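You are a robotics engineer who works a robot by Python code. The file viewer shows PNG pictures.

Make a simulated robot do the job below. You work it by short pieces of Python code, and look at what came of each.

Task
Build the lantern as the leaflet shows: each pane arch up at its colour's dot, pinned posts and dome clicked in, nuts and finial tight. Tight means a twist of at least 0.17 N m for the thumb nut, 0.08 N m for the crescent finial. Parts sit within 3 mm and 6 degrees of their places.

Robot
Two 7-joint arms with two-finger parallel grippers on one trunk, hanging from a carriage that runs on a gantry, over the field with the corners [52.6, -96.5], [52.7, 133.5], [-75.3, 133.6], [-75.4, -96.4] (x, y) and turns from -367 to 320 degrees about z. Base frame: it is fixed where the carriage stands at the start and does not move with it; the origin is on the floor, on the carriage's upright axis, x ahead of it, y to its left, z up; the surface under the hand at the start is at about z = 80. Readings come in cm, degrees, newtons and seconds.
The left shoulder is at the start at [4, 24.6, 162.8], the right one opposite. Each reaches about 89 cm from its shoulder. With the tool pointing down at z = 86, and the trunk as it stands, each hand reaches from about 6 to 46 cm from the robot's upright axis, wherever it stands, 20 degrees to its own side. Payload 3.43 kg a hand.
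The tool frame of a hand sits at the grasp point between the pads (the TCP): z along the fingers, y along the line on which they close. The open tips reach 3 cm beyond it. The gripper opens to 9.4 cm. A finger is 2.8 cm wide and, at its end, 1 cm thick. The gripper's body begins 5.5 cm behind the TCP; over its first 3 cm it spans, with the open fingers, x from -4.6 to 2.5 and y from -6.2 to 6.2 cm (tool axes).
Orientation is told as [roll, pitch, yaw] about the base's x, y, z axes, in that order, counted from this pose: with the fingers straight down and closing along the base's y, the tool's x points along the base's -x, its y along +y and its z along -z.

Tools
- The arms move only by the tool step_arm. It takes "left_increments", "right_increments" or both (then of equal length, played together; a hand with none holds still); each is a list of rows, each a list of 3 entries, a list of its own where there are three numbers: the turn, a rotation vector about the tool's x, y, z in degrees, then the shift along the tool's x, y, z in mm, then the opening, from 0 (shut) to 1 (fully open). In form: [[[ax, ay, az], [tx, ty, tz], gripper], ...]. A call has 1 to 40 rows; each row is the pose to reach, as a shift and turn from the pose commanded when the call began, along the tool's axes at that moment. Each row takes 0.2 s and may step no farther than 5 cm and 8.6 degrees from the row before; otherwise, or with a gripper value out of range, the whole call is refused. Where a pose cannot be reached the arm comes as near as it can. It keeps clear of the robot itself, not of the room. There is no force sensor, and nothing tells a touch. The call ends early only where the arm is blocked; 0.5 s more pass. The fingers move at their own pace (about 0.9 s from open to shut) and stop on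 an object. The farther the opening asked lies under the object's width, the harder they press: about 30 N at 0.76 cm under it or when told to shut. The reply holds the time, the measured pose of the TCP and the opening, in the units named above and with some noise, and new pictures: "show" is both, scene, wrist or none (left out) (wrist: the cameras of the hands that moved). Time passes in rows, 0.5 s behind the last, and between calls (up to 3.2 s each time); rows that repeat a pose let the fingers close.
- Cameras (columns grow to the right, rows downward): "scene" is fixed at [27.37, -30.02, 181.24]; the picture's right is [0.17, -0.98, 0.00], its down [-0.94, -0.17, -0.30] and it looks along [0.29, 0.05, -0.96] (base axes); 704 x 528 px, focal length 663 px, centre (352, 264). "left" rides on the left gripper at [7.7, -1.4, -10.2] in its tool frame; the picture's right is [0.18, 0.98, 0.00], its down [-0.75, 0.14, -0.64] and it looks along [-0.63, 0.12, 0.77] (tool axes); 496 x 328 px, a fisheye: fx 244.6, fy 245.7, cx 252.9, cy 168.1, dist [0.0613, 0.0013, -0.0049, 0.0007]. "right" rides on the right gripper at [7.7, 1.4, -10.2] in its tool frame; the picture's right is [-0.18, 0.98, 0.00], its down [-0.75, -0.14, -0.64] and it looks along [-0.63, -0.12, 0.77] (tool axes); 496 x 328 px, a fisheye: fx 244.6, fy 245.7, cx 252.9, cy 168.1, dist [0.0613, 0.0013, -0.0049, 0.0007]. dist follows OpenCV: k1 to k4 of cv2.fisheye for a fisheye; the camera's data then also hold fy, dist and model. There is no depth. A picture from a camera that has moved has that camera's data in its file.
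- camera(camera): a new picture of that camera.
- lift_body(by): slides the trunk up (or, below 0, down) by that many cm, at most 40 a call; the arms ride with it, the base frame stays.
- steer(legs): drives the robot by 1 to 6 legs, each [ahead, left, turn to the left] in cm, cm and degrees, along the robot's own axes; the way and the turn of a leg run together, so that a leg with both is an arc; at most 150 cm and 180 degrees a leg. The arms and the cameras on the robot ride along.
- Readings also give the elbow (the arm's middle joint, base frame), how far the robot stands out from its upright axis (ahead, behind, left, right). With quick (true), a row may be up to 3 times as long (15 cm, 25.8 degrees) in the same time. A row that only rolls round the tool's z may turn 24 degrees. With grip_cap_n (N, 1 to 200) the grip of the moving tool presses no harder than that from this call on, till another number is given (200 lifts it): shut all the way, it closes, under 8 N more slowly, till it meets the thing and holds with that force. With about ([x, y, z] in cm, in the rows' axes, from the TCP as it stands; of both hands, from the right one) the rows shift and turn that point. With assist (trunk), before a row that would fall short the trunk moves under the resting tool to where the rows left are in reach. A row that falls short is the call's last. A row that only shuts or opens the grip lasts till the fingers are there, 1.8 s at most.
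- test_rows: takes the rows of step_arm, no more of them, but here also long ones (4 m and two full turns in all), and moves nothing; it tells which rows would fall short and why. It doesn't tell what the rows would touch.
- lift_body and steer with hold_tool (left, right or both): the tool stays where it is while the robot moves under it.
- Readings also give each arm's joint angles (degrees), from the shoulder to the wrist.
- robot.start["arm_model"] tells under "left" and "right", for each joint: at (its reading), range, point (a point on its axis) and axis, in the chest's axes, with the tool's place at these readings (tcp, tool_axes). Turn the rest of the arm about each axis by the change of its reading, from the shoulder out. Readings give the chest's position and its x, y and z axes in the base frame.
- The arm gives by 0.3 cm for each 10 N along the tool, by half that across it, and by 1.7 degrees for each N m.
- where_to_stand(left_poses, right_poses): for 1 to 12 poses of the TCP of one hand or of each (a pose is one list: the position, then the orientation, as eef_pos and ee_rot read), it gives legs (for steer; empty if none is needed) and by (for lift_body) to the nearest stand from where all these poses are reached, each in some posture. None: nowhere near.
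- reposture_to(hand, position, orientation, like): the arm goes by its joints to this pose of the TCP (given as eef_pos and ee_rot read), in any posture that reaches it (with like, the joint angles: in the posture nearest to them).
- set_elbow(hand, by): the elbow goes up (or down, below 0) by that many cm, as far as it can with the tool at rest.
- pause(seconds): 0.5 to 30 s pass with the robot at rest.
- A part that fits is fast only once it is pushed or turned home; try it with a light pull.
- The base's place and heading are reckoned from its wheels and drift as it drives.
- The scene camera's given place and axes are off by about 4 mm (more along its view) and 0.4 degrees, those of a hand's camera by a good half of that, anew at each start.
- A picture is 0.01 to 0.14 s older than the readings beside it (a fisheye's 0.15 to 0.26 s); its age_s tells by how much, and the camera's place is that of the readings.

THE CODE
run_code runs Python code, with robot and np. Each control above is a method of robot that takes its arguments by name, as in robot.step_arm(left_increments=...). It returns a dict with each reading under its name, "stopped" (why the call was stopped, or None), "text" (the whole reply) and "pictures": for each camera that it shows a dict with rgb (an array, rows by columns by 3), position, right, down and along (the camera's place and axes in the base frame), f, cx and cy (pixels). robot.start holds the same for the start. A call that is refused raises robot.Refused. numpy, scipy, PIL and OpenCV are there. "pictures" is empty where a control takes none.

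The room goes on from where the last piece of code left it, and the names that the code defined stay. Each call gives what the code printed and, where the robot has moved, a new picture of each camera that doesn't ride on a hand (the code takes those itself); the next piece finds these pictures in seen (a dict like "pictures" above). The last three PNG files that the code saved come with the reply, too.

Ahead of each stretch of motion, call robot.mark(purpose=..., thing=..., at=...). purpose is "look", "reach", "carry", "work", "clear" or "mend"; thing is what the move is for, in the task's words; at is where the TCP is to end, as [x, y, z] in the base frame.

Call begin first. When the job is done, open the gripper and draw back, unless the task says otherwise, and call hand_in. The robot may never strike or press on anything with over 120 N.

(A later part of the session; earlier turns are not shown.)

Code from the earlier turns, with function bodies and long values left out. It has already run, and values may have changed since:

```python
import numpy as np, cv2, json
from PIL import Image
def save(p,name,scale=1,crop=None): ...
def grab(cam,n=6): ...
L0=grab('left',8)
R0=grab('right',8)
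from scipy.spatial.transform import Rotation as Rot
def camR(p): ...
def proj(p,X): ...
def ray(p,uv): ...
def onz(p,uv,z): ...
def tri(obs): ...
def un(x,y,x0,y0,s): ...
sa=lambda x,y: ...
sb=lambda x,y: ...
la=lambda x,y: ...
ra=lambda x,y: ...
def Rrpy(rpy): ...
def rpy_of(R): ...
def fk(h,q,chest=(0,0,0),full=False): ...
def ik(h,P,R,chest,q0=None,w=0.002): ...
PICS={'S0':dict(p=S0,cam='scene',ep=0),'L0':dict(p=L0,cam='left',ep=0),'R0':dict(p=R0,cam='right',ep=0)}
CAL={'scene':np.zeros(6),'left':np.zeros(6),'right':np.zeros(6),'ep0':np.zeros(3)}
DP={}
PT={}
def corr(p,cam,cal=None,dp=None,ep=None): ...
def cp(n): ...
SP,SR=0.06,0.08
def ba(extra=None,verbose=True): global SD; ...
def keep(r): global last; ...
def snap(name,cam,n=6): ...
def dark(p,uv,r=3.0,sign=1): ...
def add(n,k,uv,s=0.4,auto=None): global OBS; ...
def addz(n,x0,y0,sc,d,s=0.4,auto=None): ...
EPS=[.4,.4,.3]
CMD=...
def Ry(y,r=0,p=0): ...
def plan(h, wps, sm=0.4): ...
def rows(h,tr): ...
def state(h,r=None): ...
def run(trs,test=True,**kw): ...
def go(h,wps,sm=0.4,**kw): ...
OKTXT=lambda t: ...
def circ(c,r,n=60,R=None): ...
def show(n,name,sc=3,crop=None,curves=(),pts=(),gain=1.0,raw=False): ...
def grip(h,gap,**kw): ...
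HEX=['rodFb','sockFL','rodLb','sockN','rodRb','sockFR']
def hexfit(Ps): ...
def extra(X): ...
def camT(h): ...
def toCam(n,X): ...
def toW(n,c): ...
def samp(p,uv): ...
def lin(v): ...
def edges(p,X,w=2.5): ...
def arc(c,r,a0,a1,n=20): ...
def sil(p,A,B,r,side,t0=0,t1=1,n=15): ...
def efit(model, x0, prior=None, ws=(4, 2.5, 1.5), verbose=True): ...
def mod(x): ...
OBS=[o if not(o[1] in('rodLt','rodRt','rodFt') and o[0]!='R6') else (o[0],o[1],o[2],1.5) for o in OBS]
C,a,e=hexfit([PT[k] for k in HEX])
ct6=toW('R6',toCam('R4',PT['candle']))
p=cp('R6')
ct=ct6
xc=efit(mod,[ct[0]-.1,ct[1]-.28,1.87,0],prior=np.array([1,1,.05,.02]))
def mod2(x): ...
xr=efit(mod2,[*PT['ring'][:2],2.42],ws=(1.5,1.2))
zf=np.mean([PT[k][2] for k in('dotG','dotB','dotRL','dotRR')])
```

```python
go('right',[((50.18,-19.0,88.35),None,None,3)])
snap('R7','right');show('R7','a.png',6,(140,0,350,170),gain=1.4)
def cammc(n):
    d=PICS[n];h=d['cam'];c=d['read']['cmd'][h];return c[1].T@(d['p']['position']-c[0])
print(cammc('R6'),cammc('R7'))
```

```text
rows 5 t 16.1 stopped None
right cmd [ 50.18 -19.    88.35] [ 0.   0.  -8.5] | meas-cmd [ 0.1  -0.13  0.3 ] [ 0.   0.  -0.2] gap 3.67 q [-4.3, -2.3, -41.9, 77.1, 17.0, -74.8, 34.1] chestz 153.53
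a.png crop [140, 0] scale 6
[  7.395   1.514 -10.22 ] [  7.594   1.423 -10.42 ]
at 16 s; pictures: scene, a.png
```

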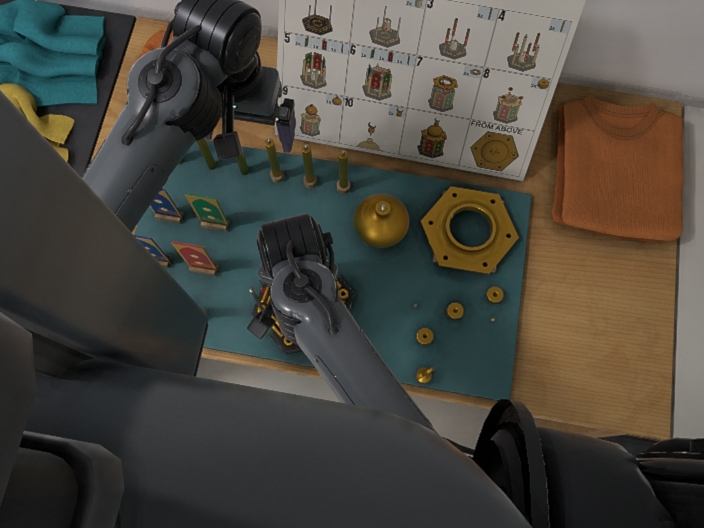

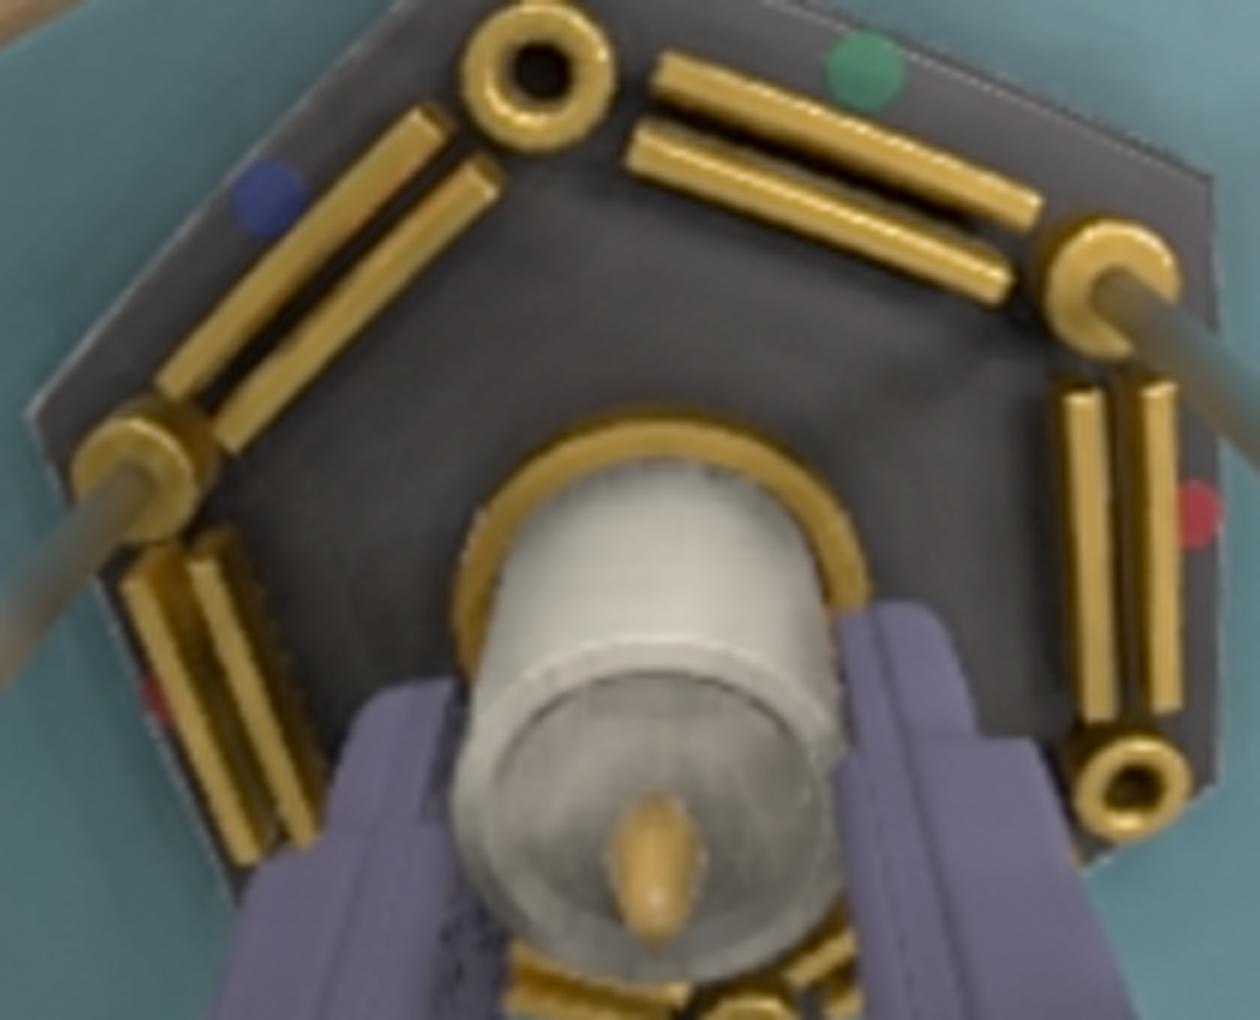

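```python
RC={'right':Rot.from_rotvec(np.radians([-28.93,-34.87,96.04])).as_matrix(),'left':Rot.from_rotvec(np.radians([-33.31,-27.56,75.98])).as_matrix()}
TC={'right':np.array([7.68,1.45,-10.22]),'left':np.array([7.7,-1.42,-10.2])}
def vcam(h,P,R):
    q=dict(R0 if h=='right' else L0);M=R@RC[h];q.update(position=np.asarray(P)+R@TC[h],right=M[:,0],down=M[:,1],along=M[:,2]);return q
CH=np.array([20.3,-19.55,153.52])
tg=np.array([PT[k] for k in('rodLt','rodRt','rodFt','sockN','sockFR','sockFL')]+[PT['rodRt']+[0,0,8],PT['rodFt']+[0,0,8]])
for P,rpy in [((54,-39,97),(30,0,25)),((54,-39,97),(30,-10,15)),((52,-39,97),(30,-15,10)),((52,-39,97),(35,-10,20)),((53,-39,96),(35,-15,10))]:
    R=Rrpy(rpy);v=vcam('right',P,R);q,e=ik('right',np.array(P),R,CH,last['right_joint angles'])
    print(P,rpy,v['position'],np.round(q),round(e,2));print(np.round(proj(v,tg)).astype(int).tolist())
```

```text
(54, -39, 97) (30, 0, 25) [ 48.668 -45.739 106.576] [  -2.  -23.   28.   94.   -3. -105.  -48.] 0.0
[[438, 95], [410, 61], [391, 159], [349, 35], [298, 87], [346, 106], [498, 92], [455, 199]]
(54, -39, 97) (30, -10, 15) [ 46.086 -45.111 105.097] [  0.  36. -22.  92. -68. -24.  74.] 0.0
[[446, 56], [417, 28], [395, 124], [350, -12], [297, 48], [349, 62], [510, 74], [456, 170]]
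(52, -39, 97) (30, -15, 10) [ 42.923 -44.514 104.262] [ -9.  38. -20. 100. -57. -23.  72.] 0.0
[[446, 53], [415, 36], [391, 123], [349, -21], [295, 44], [348, 52], [505, 93], [447, 172]]
(52, -39, 97) (35, -10, 20) [ 44.99  -46.526 104.73 ] [  1.  38. -25.  90. -70. -16.  71.] 0.0
[[416, 83], [392, 62], [368, 148], [329, 18], [278, 75], [324, 87], [475, 105], [426, 189]]
(53, -39, 96) (35, -15, 10) [ 44.16  -45.305 102.902] [ -6.  37. -20.  93. -59. -17.  69.] 0.0
[[439, 45], [415, 27], [388, 116], [340, -26], [287, 41], [338, 48], [507, 80], [449, 162]]
at 16 s; pictures: none, as the robot has not moved
```

```python
robot.mark(purpose='clear',thing='candle',at=[53.5,-39,97])
P=CMD['right'][0].copy()
tr=[(P+[0,0,.15],CMD['right'][1],4.8),(P+[0,0,.3],CMD['right'][1],4.8),(P+[0,0,.4],CMD['right'][1],4.8),(P+[0,0,.6],CMD['right'][1],4.8)]
def chain(h,tr,wps,sm=.4):
    old=CMD[h];CMD[h]=list(tr[-1]);t=plan(h,wps,sm);CMD[h]=old;return tr+t
tr=chain('right',tr,[(P+[0,0,11.5],None,None,14),((51,-28,100.5),Rrpy([8,0,5]),None,20),((53.5,-39,97),Rrpy([25,0,28]),None,18)])
run({'right':tr})
snap('R8','right');snap('S8','scene');show('R8','a.png',2.8);show('S8','b.png',8,(240,230,400,370))
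```

```text
rows 16 t 22.1 stopped None
right cmd [ 53.5 -39.   97. ] [25.  0. 28.] | meas-cmd [ 0.08 -0.02 -0.16] [-0.088 -0.047 -0.   ] gap 4.8 q [38.9, 46.9, -78.2, 90.8, -58.6, -7.6, 93.0] chestz 153.55
a.png crop [0, 0] scale 2.8
b.png crop [240, 230] scale 8
at 22 s; pictures: scene, a.png, b.png
```

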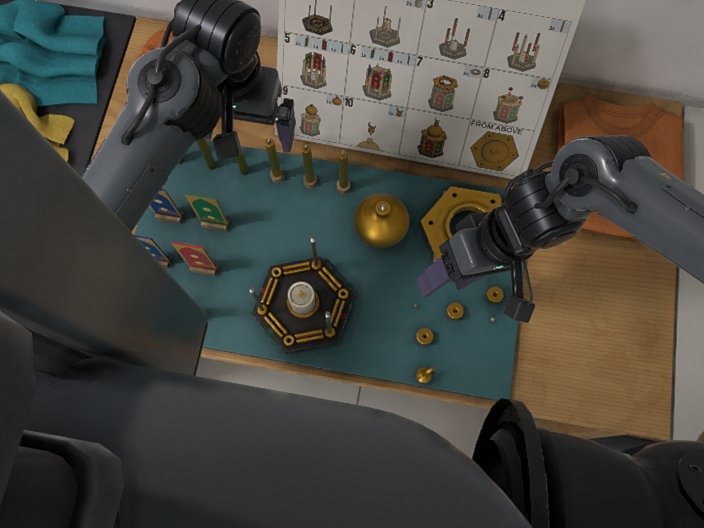

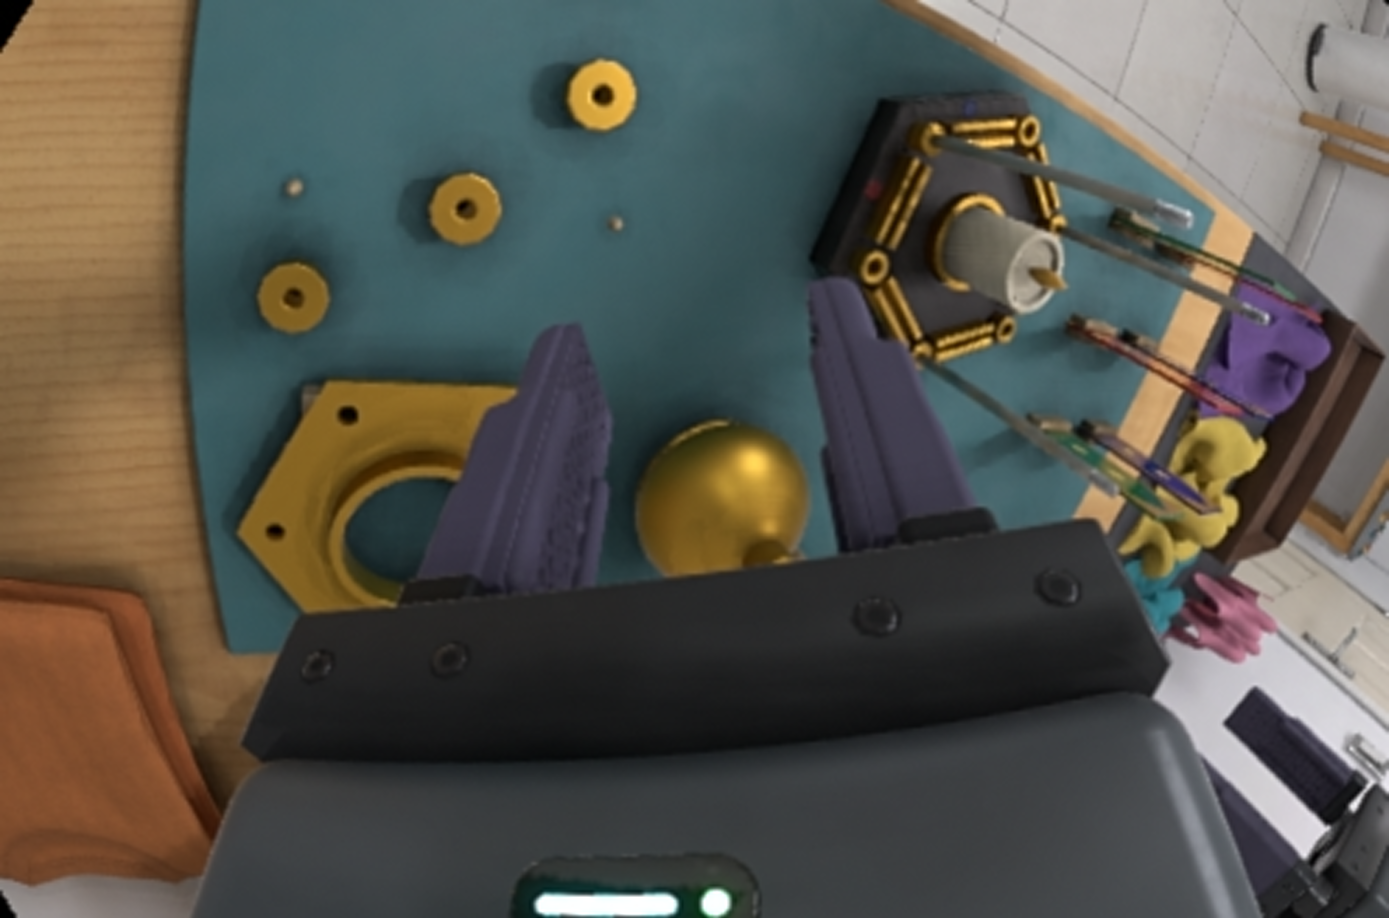

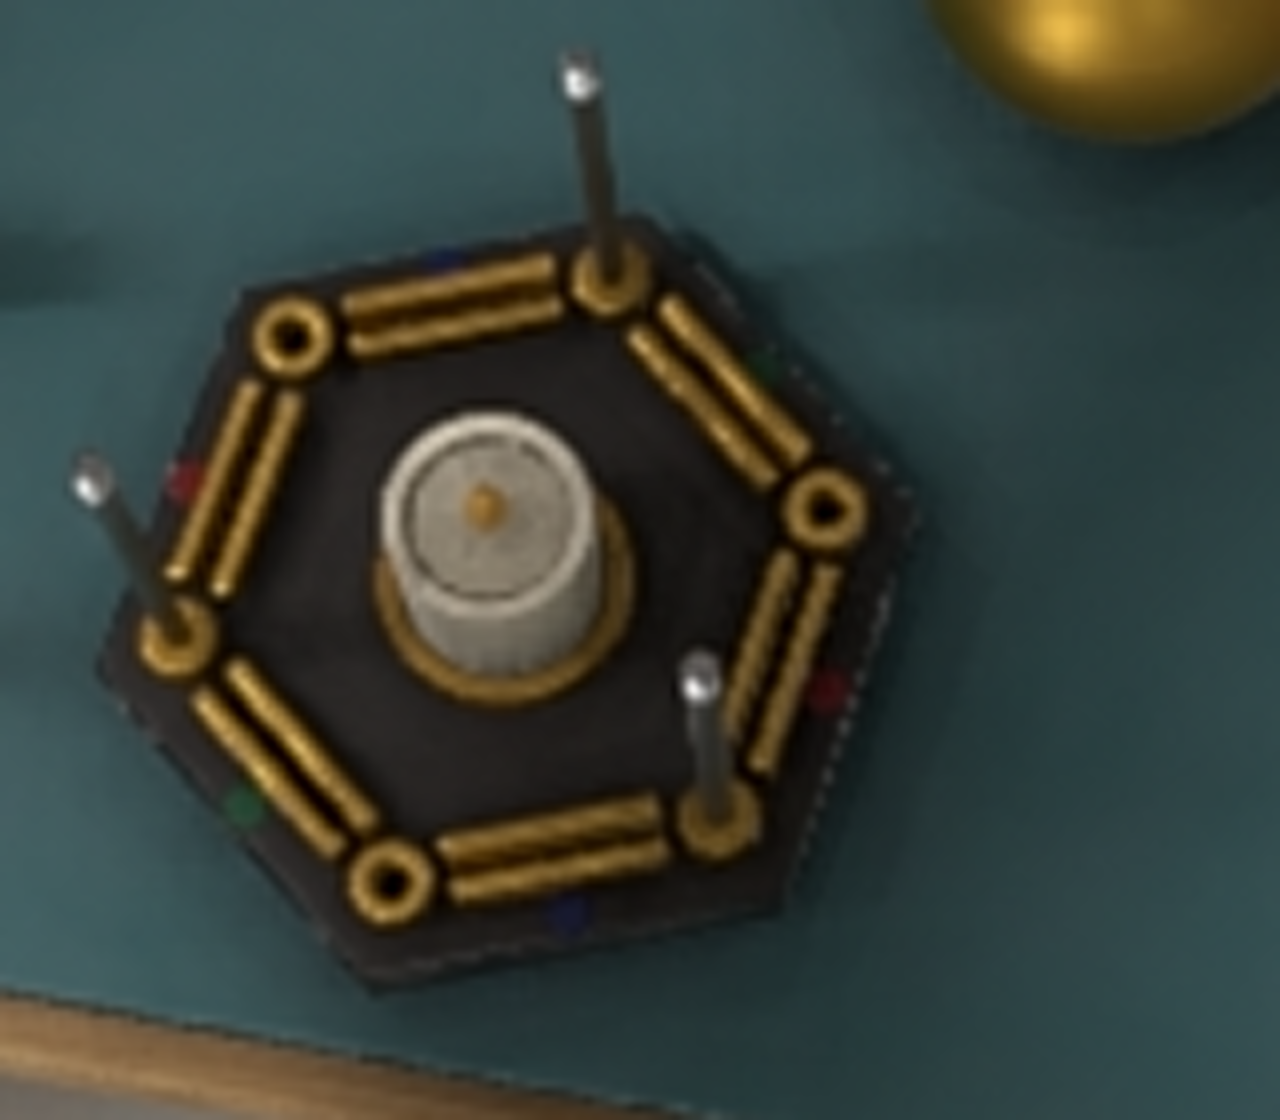

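```python
addz('R8',0,0,2.8,dict(nutC=(603,94),nutB=(465,208),nutA=(294,297),h3=(347,414),h4=(275,530)),0.4,3)
addz('R8',0,0,2.8,dict(sockFR=(874,265),sockN=(1028,129),sockFL=(1004,327),crumb=(294,187),crumb2=(616,223),rodRt=(1191,219),rodLt=(1268,320),rodFt=(1116,491),dotRR=(874,188),dotB=(969,106),matFR=(228,652),rodRb=(930,139)),0.7)
ba(extra)
print(PT['sl3t'],PT['sl2t'],PT['sl1t'])
s=PT['sl3t'];robot.mark(purpose='reach',thing='sleeve post',at=[s[0],s[1],90.5])
go('left',[((s[0],s[1],96.5),0,3.0,15)])
snap('L3','left');show('L3','a.png',2.8,None,[circ(PT[k],.6) for k in('sl1t','sl2t','sl3t')]+[circ([*PT[k][:2],80.4],.6) for k in('sl1t','sl2t','sl3t')])
```

```text
auto far R8 nutC [-1.812  0.158]
scene [-0.026  0.163  0.155 -0.239  0.408 -0.153] sd [0.244 0.252 0.165 0.143 0.131 0.102]
left [ 0.285  0.075 -0.104 -0.015  0.33   0.181] sd [0.113 0.161 0.119 0.12  0.103 0.088]
right [-0.104  0.053 -0.097 -0.103  0.039 -0.017] sd [0.101 0.158 0.102 0.079 0.087 0.074]
ep0 [ 0.075  0.107 -0.06 ]
S0 rms 0.32 None [('rodLt', [-0.3, -1.7]), ('rodFt', [0.2, -1.3])]
L0 rms 0.30 [ 0.022  0.037 -0.025  0.066 -0.     0.024] []
R0 rms 0.26 [-0.017 -0.034  0.038  0.002 -0.003 -0.009] []
L1 rms 0.21 [-0.041 -0.015 -0.005  0.001  0.051 -0.06 ] []
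R1 rms 0.41 [-0.015  0.021  0.005  0.041  0.047 -0.004] [('rodFt', [0.2, 1.3]), ('pp3t', [0.1, 1.2])]
L2 rms 0.23 [ 0.015 -0.004  0.038 -0.027 -0.045  0.044] []
R2 rms 0.29 [-0.013  0.067 -0.015  0.034  0.004  0.03 ] []
R3 rms 0.25 [-0.024 -0.001  0.004 -0.011  0.015 -0.031] []
R4 rms 0.41 [ 0.012 -0.007 -0.018 -0.006  0.031 -0.022] []
R5 rms 0.40 [ 0.101  0.017 -0.005 -0.034 -0.056  0.017] []
R6 rms 0.39 [-0.091 -0.057 -0.085 -0.034 -0.006  0.004] []
R8 rms 0.38 [ 0.055 -0.023  0.071  0.021 -0.03   0.004] []
[70.205 -5.074 91.605] [70.171  0.468 91.603] [70.207  5.912 91.604]
rows 6 t 23.7 stopped None
left cmd [70.205 -5.074 96.5  ] [0. 0. 0.] | meas-cmd [-0.125  0.334 -0.07 ] [-0.   0.1  0.1] gap 3.03 q [13.8, -2.6, -11.6, 71.4, -4.1, -85.6, 15.8] chestz 153.55
a.png crop [0, 0] scale 2.8
at 24 s; pictures: scene, a.png
```

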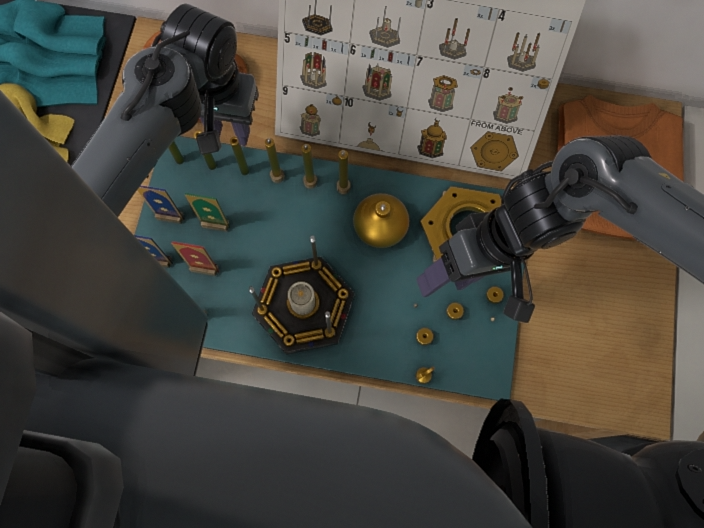

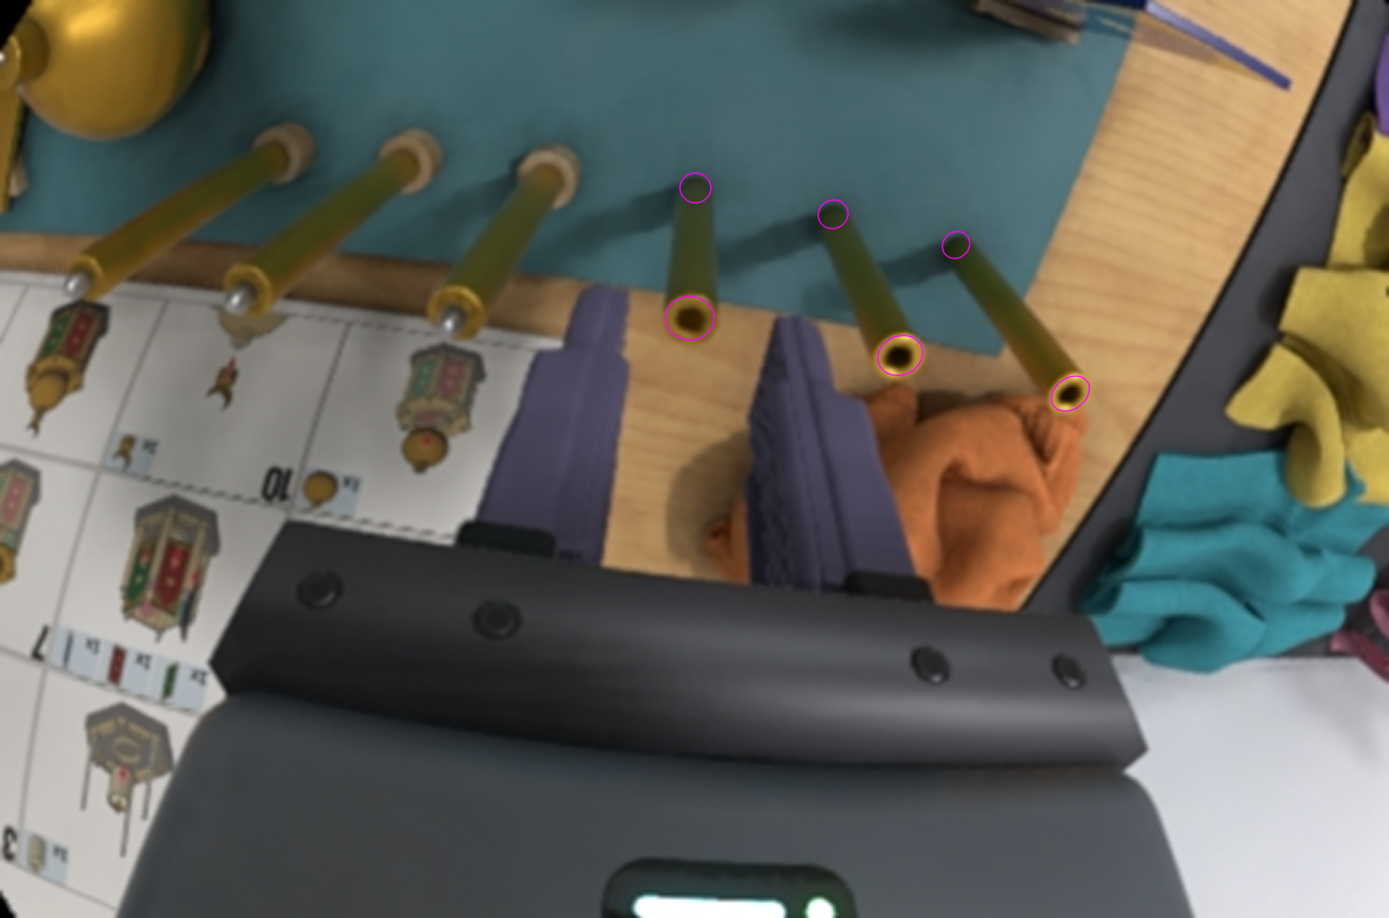

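```python
addz('L3',0,0,2.8,dict(pp1t=(451,324),pp2t=(235,302),pp3t=(75,289),b3a=(1290,86),matFL=(997,353)),0.8)
p=cp('L3')
for k in('sl1t','sl2t','sl3t'):
    x=efit(lambda x:[(p,arc([x[0],x[1],PT[k][2]],x[2],-110,110,30)),(p,arc([x[0],x[1],PT[k][2]],x[3],0,360,30))],[*PT[k][:2],.6,.32],ws=(1.5,1.2))
    add('L3',k,proj(p,[x[0],x[1],PT[k][2]])[0],0.3)
ba(extra)
def tool(n):
    # estimated true tool pose for a hand picture
    d=PICS[n];h=d['cam'];q=corr(d['p'],h,np.zeros(6),DP.get(n),CAL['ep0'] if d['ep']==0 else None)
    R=camR(q)@RC[h].T;return q['position']-R@TC[h],R
def tcam(h,p=None):
    q=corr(vcam(h,np.zeros(3),np.eye(3)),h)
    if p is not None:q['rgb']=p['rgb']
    return q
q=tcam('left',PICS['L3']['p']);print(q['position'])
g=1.515;cur=[]
for sy in(-1,1):
    cur.append(np.array([[1.4,sy*g,-4],[1.4,sy*g,0],[1.4,sy*g,3],[-1.4,sy*g,3],[-1.4,sy*g,0],[-1.4,sy*g,-3]]))
show(q,'a.png',8,(165,85,345,215),cur,pts=[[0,0,0],[0,0,3]],gain=1.5)
P,R=tool('L3');print(P,rpy_of(R),R.T@(PT['sl3t']-P))
```

```text
fit [70.22   5.889  0.654  0.35 ] n 51 med px 0.21
fit [70.234  0.454  0.674  0.357] n 53 med px 0.12
fit [70.239 -5.045  0.696  0.354] n 59 med px 0.13
scene [-0.049  0.164  0.116 -0.239  0.421 -0.153] sd [0.239 0.249 0.163 0.141 0.129 0.101]
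left [ 0.295  0.066 -0.142 -0.046  0.332  0.185] sd [0.108 0.16  0.116 0.113 0.099 0.086]
right [-0.103  0.042 -0.091 -0.109  0.029 -0.009] sd [0.101 0.157 0.101 0.079 0.086 0.073]
ep0 [ 0.075  0.116 -0.064]
S0 rms 0.33 None [('rodLt', [-0.3, -1.7]), ('rodFt', [0.2, -1.3])]
L0 rms 0.30 [ 0.031  0.039 -0.036  0.076  0.012  0.029] []
R0 rms 0.27 [-0.026 -0.037  0.048  0.009 -0.003 -0.003] []
L1 rms 0.18 [-0.028 -0.009 -0.017  0.007  0.046 -0.062] []
R1 rms 0.44 [-0.011  0.021  0.001  0.036  0.046 -0.008] [('rodFt', [0.3, 1.2]), ('pp3t', [-0.2, 1.2])]
L2 rms 0.29 [ 0.03   0.009  0.017 -0.027 -0.047  0.048] []
R2 rms 0.30 [-0.008  0.066 -0.021  0.027  0.004  0.028] []
R3 rms 0.25 [-0.024 -0.008  0.001 -0.016  0.016 -0.034] []
R4 rms 0.40 [ 0.013 -0.014 -0.023 -0.011  0.033 -0.025] []
R5 rms 0.40 [ 0.1    0.026 -0.001 -0.024 -0.058  0.021] []
R6 rms 0.40 [-0.09  -0.047 -0.085 -0.026 -0.007  0.003] []
R8 rms 0.38 [ 0.056 -0.026  0.073  0.019 -0.032  0.005] []
L3 rms 0.38 [-0.039 -0.021  0.045 -0.014 -0.008 -0.007] []
[  7.794  -1.137 -10.352]
a.png crop [165, 85] scale 8
[70.203 -5.024 96.491] [-0.196  0.147  0.092] [-0.029 -0.014  4.898]
at 24 s; pictures: a.png
```

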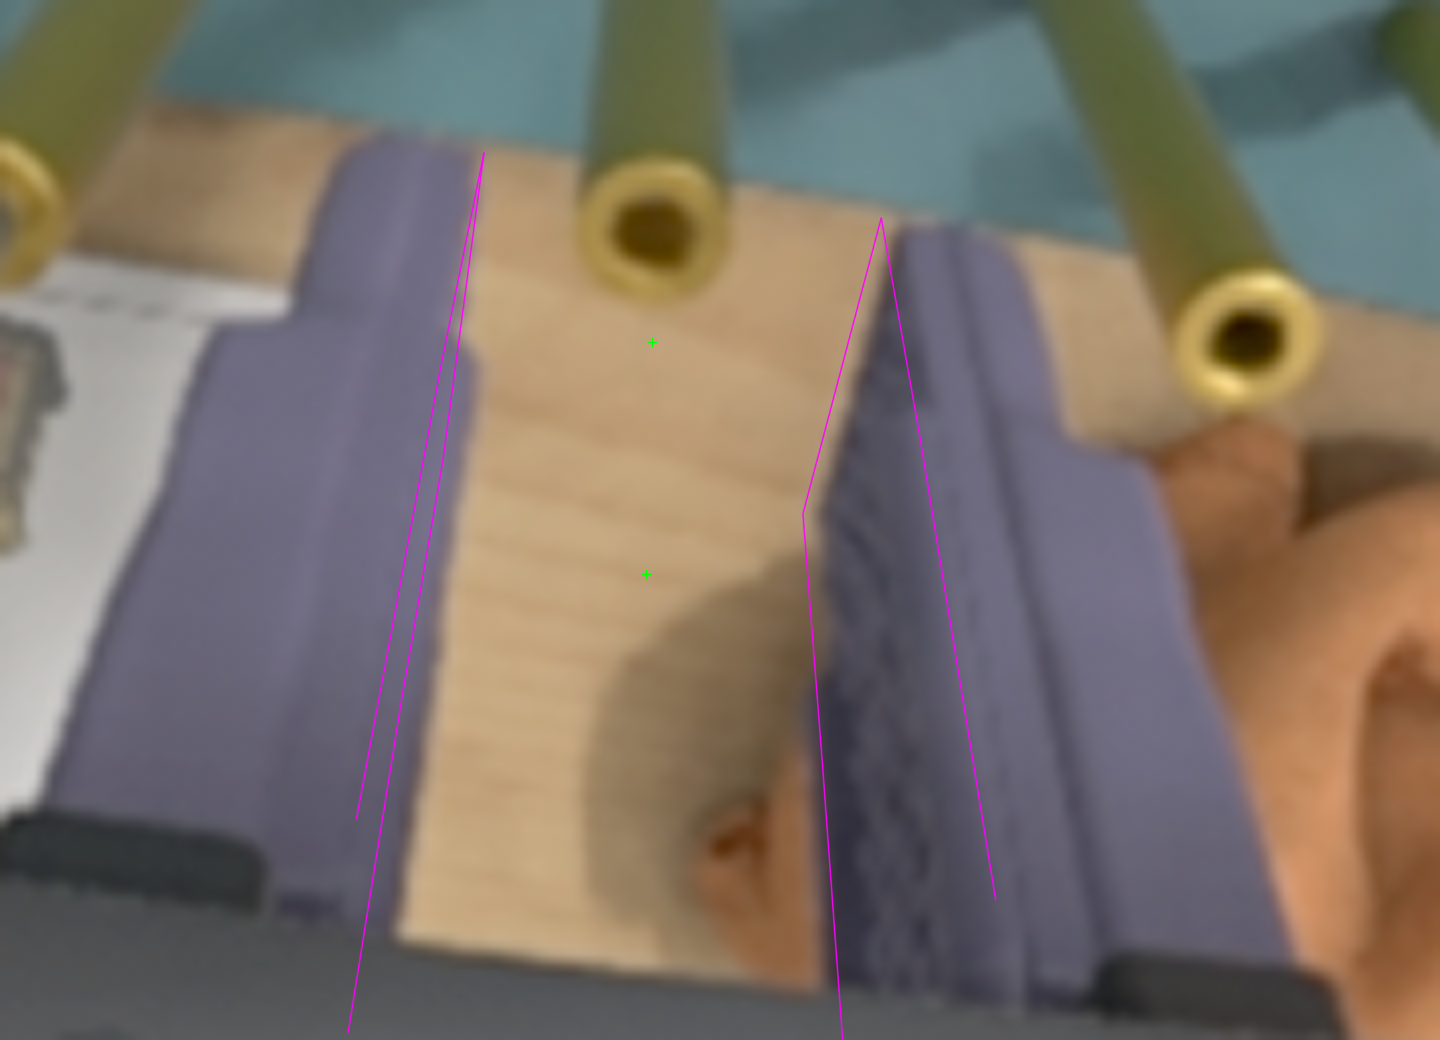

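```python
import inspect
TY=[]  # (hand, point in camera frame that lies in the fingers' midplane, sigma)
cc=lambda q,X:(np.asarray(X,float)-q['position'])@camR(q)
TY.append(('left',cc(q,[0,.14,0]),.04));TY.append(('left',cc(q,[0,.18,-3]),.05))
p=cp('R6');ct=toW('R6',toCam('R4',PT['candle']));xc=efit(mod,[ct[0]-.1,ct[1]-.28,1.87,0],prior=np.array([1,1,.05,.02]))
TY.append(('right',toCam('R6',[xc[0],xc[1],ct[2]-1]),.03))
def inT(h,c,cal=None): q=corr(vcam(h,np.zeros(3),np.eye(3)),h,cal);return camR(q)@c+q['position']
print([inT(h,c) for h,c,s in TY])
from scipy.sparse import csr_matrix
def ba(verbose=True):
    pts=sorted({o[1] for o in OBS});pts=[k for k in pts if sum(o[1]==k for o in OBS)>1]
    obs=[o for o in OBS if o[1] in pts]
    pics=[n for n in PICS if PICS[n]['cam']!='scene' and any(o[0]==n for o in obs)]
    for k in pts:
        if k not in PT: PT[k]=tri([(cp(o[0]),o[2]) for o in obs if o[1]==k])[0]
    x0=np.r_[CAL['scene'],CAL['left'],CAL['right'],CAL['ep0'],np.concatenate([DP.get(n,np.zeros(6)) for n in pics]),np.concatenate([PT[k] for k in pts])]
    o0=21+6*len(pics);pi={k:i for i,k in enumerate(pts)}
    by={n:[o for o in obs if o[0]==n] for n in PICS};by={n:v for n,v in by.items() if v}
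    byi={n:(np.array([pi[o[1]] for o in v]),np.array([o[2] for o in v]),np.array([o[3] for o in v])) for n,v in by.items()}
    ci={'scene':0,'left':6,'right':12}
    def fp(n,x,raw=False):
        ii,uv,sg=byi[n];d=PICS[n];j=21+6*pics.index(n) if n in pics else None;c=ci[d['cam']]
        q=corr(d['p'],d['cam'],x[c:c+6],None if j is None else x[j:j+6],x[18:21] if d['ep']==0 else None)
        e=proj(q,x[o0:].reshape(-1,3)[ii])-uv
        if raw: return e
        e=e/sg[:,None];return (e/(1+(e/2.5)**2)**.25).ravel()
    psd=np.r_[[.4,.4,.7,.4,.4,.4],[.24]*12,EPS,([SP]*3+[SR]*3)*len(pics)]
    def fx(x):
        X=x[o0:].reshape(-1,3);return np.r_[extra({k:X[pi[k]] for k in pts}),[inT(h,c,x[ci[h]:ci[h]+6])[1]/s for h,c,s in TY]]
    x=x0.copy();h=1e-5
    for it in range(8):
        H=np.zeros((len(x),len(x)));gr=np.zeros(len(x));H[np.arange(o0),np.arange(o0)]=1/psd**2;gr[:o0]=x[:o0]/psd**2
        blocks=[]
        for n in byi:
            d=PICS[n];idx=list(range(ci[d['cam']],ci[d['cam']]+6))+([18,19,20] if d['ep']==0 else [])+(list(range(21+6*pics.index(n),27+6*pics.index(n))) if n in pics else [])+[o0+3*i+j for i in byi[n][0] for j in range(3)]
            blocks.append((lambda x,n=n:fp(n,x),idx))
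        blocks.append((fx,list(range(6,18))+list(range(o0,len(x)))))
        for f,idx in blocks:
            r=f(x);J=np.zeros((len(r),len(idx)))
            for a,i in enumerate(idx): y=x.copy();y[i]+=h;J[:,a]=(f(y)-r)/h
            H[np.ix_(idx,idx)]+=J.T@J;gr[idx]+=J.T@r
        dx=np.linalg.solve(H,-gr);x+=dx*(1 if it>0 else .7)
        if np.abs(dx).max()<.003:break
    CAL.update(scene=x[:6],left=x[6:12],right=x[12:18],ep0=x[18:21])
    for i,n in enumerate(pics): DP[n]=x[21+6*i:27+6*i]
    for k in pts: PT[k]=x[o0+3*pi[k]:o0+3*pi[k]+3]
    sd=np.sqrt(np.diag(np.linalg.inv(H)));global SD;SD={k:sd[o0+3*pi[k]:o0+3*pi[k]+3] for k in pts}
    if verbose:
        for i,c in enumerate(['scene','left','right']): print(c,CAL[c],'sd',sd[6*i:6*i+6])
        for n in list(byi)[-(99 if verbose==2 else 3):]:
            e=fp(n,x,True);print(n,'rms %.2f'%np.sqrt((e**2).mean()),DP.get(n),[(o[1],np.round(v,1).tolist()) for o,v in zip(by[n],e) if np.abs(v).max()>1.2])
ba(2)
P,R=tool('L3');print(P,rpy_of(R),PT['sl3t'],R.T@(PT['sl3t']-P),CMD['left'][0])
```

```text
fit [ 49.692 -19.097   1.862  -0.003] n 73 med px 0.14
[array([-0.  ,  0.14,  0.  ]), array([-0.  ,  0.18, -3.  ]), array([ 0.649, -0.207,  1.909])]
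scene [-0.14   0.156  0.279 -0.195  0.436 -0.109] sd [0.229 0.247 0.156 0.14  0.128 0.1  ]
left [ 0.157  0.163 -0.192 -0.096  0.405  0.268] sd [0.041 0.154 0.115 0.112 0.097 0.083]
right [ 0.079  0.158 -0.115 -0.093 -0.012  0.03 ] sd [0.042 0.154 0.1   0.079 0.085 0.072]
S0 rms 0.34 None [('rodLt', [-0.4, -1.8]), ('rodFt', [0.1, -1.3])]
L0 rms 0.28 [ 0.033  0.062 -0.043  0.061  0.011  0.036] []
R0 rms 0.28 [-0.027 -0.062  0.037 -0.012  0.006 -0.012] []
L1 rms 0.19 [-0.029  0.015 -0.028  0.033  0.049 -0.053] []
R1 rms 0.43 [-0.018  0.007 -0.013  0.016  0.06  -0.01 ] []
L2 rms 0.29 [ 0.031  0.056  0.021 -0.008 -0.048  0.059] []
R2 rms 0.29 [-0.018  0.049 -0.026  0.011  0.016  0.027] []
R3 rms 0.26 [-0.05   0.007  0.001 -0.004  0.029 -0.02 ] []
R4 rms 0.40 [-0.012  0.007 -0.014  0.001  0.038 -0.009] []
R5 rms 0.40 [ 0.111 -0.039  0.006 -0.041 -0.069 -0.004] []
R6 rms 0.40 [-0.08  -0.117 -0.055 -0.041 -0.022 -0.026] []
R8 rms 0.39 [ 0.098 -0.025  0.051  0.015 -0.052 -0.016] []
L3 rms 0.39 [-0.037  0.039  0.066  0.012 -0.012  0.004] []
[70.205 -4.958 96.512] [-0.17   0.143  0.103] [70.28  -5.082 91.753] [-0.086 -0.11   4.76 ] [70.205 -5.074 96.5  ]
at 24 s; pictures: none, as the robot has not moved
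```

```python
P=CMD['left'][0]+[.07,-.11,0]
go('left',[((P[0],P[1],95),None,None,8),((P[0],P[1],90.0),None,2.4,9)])
snap('L4','left')
grip('left',0,grip_cap_n=20)
snap('L5','left')
a=show('L4',None,5,(170,30,330,215),gain=1.3);b=show('L5',None,5,(170,30,330,215),gain=1.3);Image.fromarray(np.hstack([a,b])).save('a.png')
```

```text
rows 6 t 25.2 stopped None
left cmd [70.275 -5.184 90.   ] [0. 0. 0.] | meas-cmd [-0.075 -0.046 -0.01 ] [ 0.2 -0.2  0.2] gap 2.43 q [17.3, -3.0, -13.0, 56.1, -3.0, -73.4, 16.1] chestz 153.55
rows 1 t 26.2 stopped None
left cmd [70.275 -5.184 90.   ] [0. 0. 0.] | meas-cmd [-0.055  0.084  0.01 ] [ 0.101 -0.2    0.3  ] gap 1.34 q [17.2, -3.0, -12.8, 56.2, -3.1, -73.5, 16.1] chestz 153.55
at 26 s; pictures: scene, a.png
```

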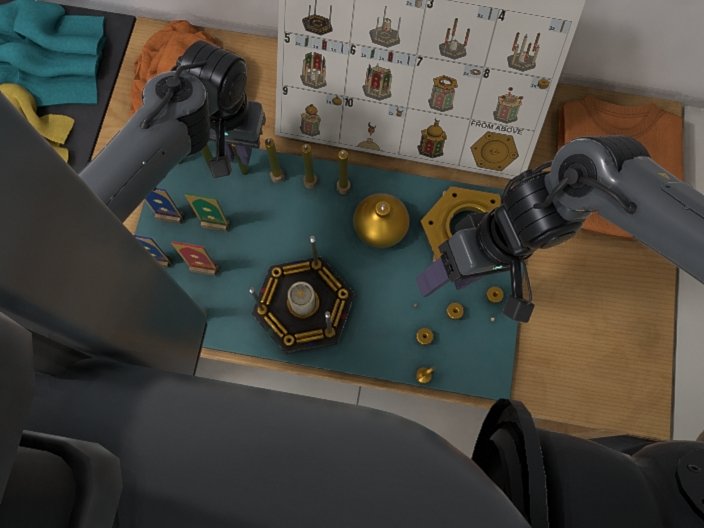

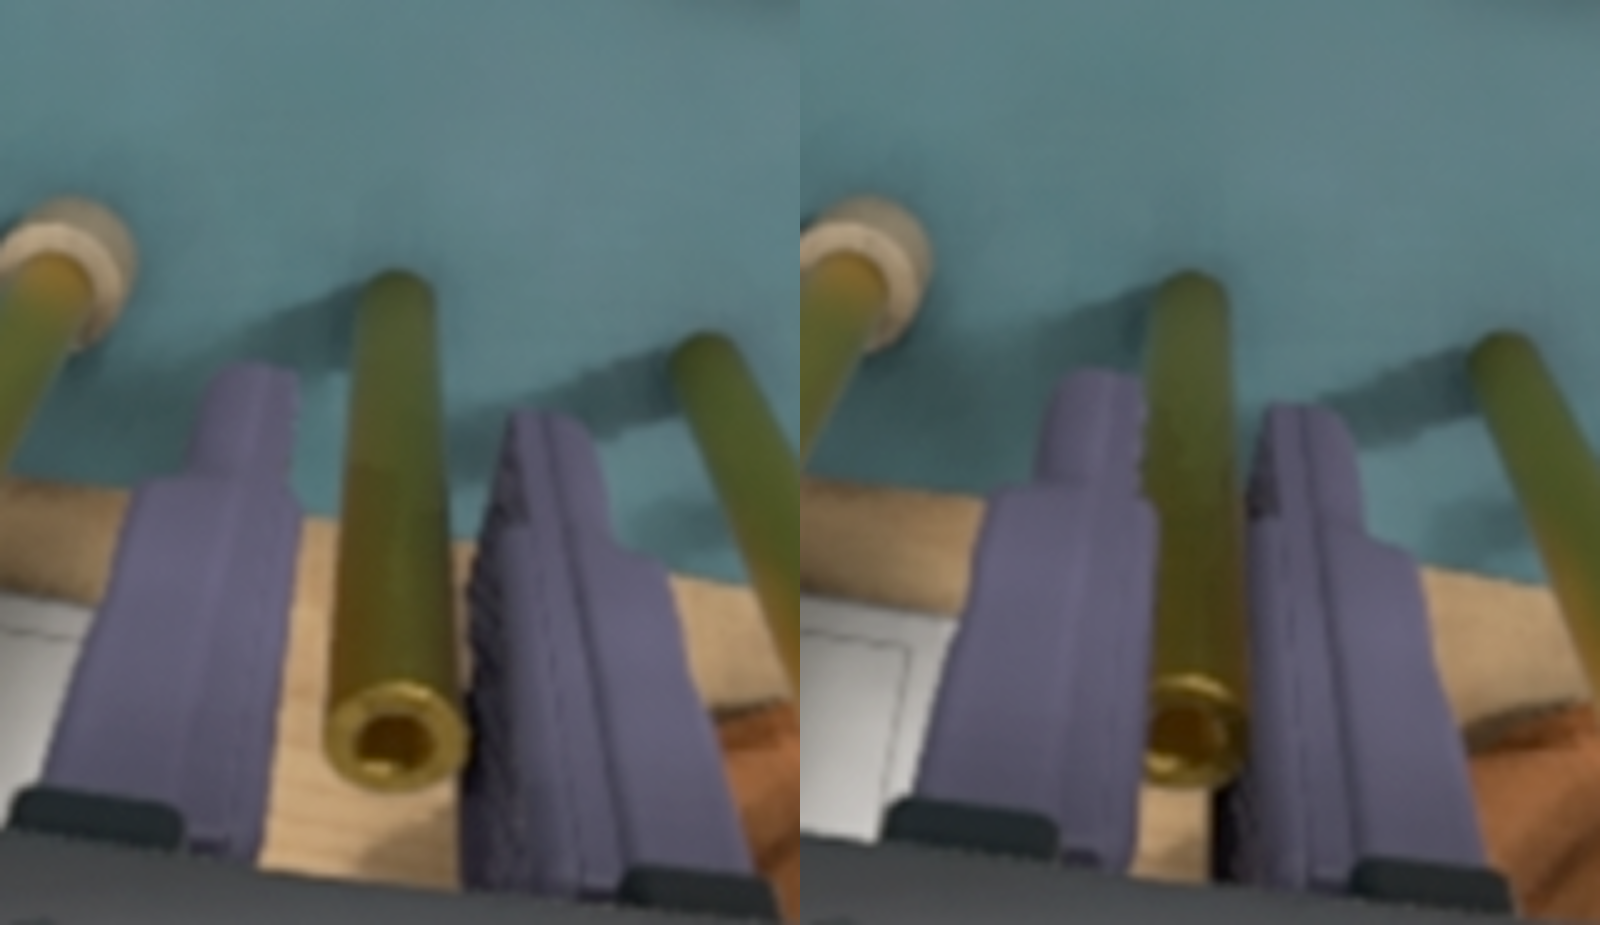

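```python
p=cp('L4');s=PT['sl3t']
def modS(x):
    t=np.array([x[0],x[1],x[2]]);b=np.array([x[0],x[1],x[3]])
    return [(p,arc(t,x[4],-80,80)),(p,arc(b,x[4],110,250,12)),(p,sil(p,t,b,x[4],1,.05,.9)),(p,sil(p,t,b,x[4],-1,.2,.9))]
xs=efit(modS,[s[0],s[1],s[2],80.6,.68],prior=np.array([.1,.3,.1,1,.05]))
show('L4','a.png',7,(190,60,310,200),[X for _,X in modS(xs)],gain=1.3)
print([(k,PT[k]) for k in('rodFt','rodLt','rodRt','matFR','matFL','crumb')])
t=PT['rodFt'];robot.mark(purpose='carry',thing='sleeve post',at=[t[0],t[1],92.9])
P=CMD['left'][0]
go('left',[(P+[0,0,4.5],None,None,10),((65.5,-10.5,104),None,None,20),((t[0]+1.5,t[1]+1.5,107.2),None,None,20),((t[0],t[1]-.05,106.5),None,None,8)])
snap('L6','left');snap('R9','right')
show('L6','b.png',2.8,gain=1.2);show('R9','c.png',7,(330,40,496,220),gain=1.2)
```

```text
fit [70.188 -5.15  91.599 80.805  0.671] n 66 med px 0.12
a.png crop [190, 60] scale 7
[('rodFt', array([ 55.922, -19.909,  96.099])), ('rodLt', array([ 47.545, -13.253,  96.1  ])), ('rodRt', array([ 45.955, -23.832,  96.102])), ('matFR', array([ 74.677, -52.002,  80.776])), ('matFL', array([74.67 ,  9.802, 80.87 ])), ('crumb', array([ 52.719, -47.974,  81.248]))]
rows 12 t 28.8 stopped None
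left cmd [ 55.922 -19.959 106.5  ] [0. 0. 0.] | meas-cmd [-0.102  0.019 -0.02 ] [-0.099 -0.2    0.3  ] gap 1.34 q [2.1, -0.6, -40.0, 101.9, 3.3, -103.7, 36.7] chestz 153.55
b.png crop [0, 0] scale 2.8
c.png crop [330, 40] scale 7
at 29 s; pictures: scene, a.png, b.png, c.png
```

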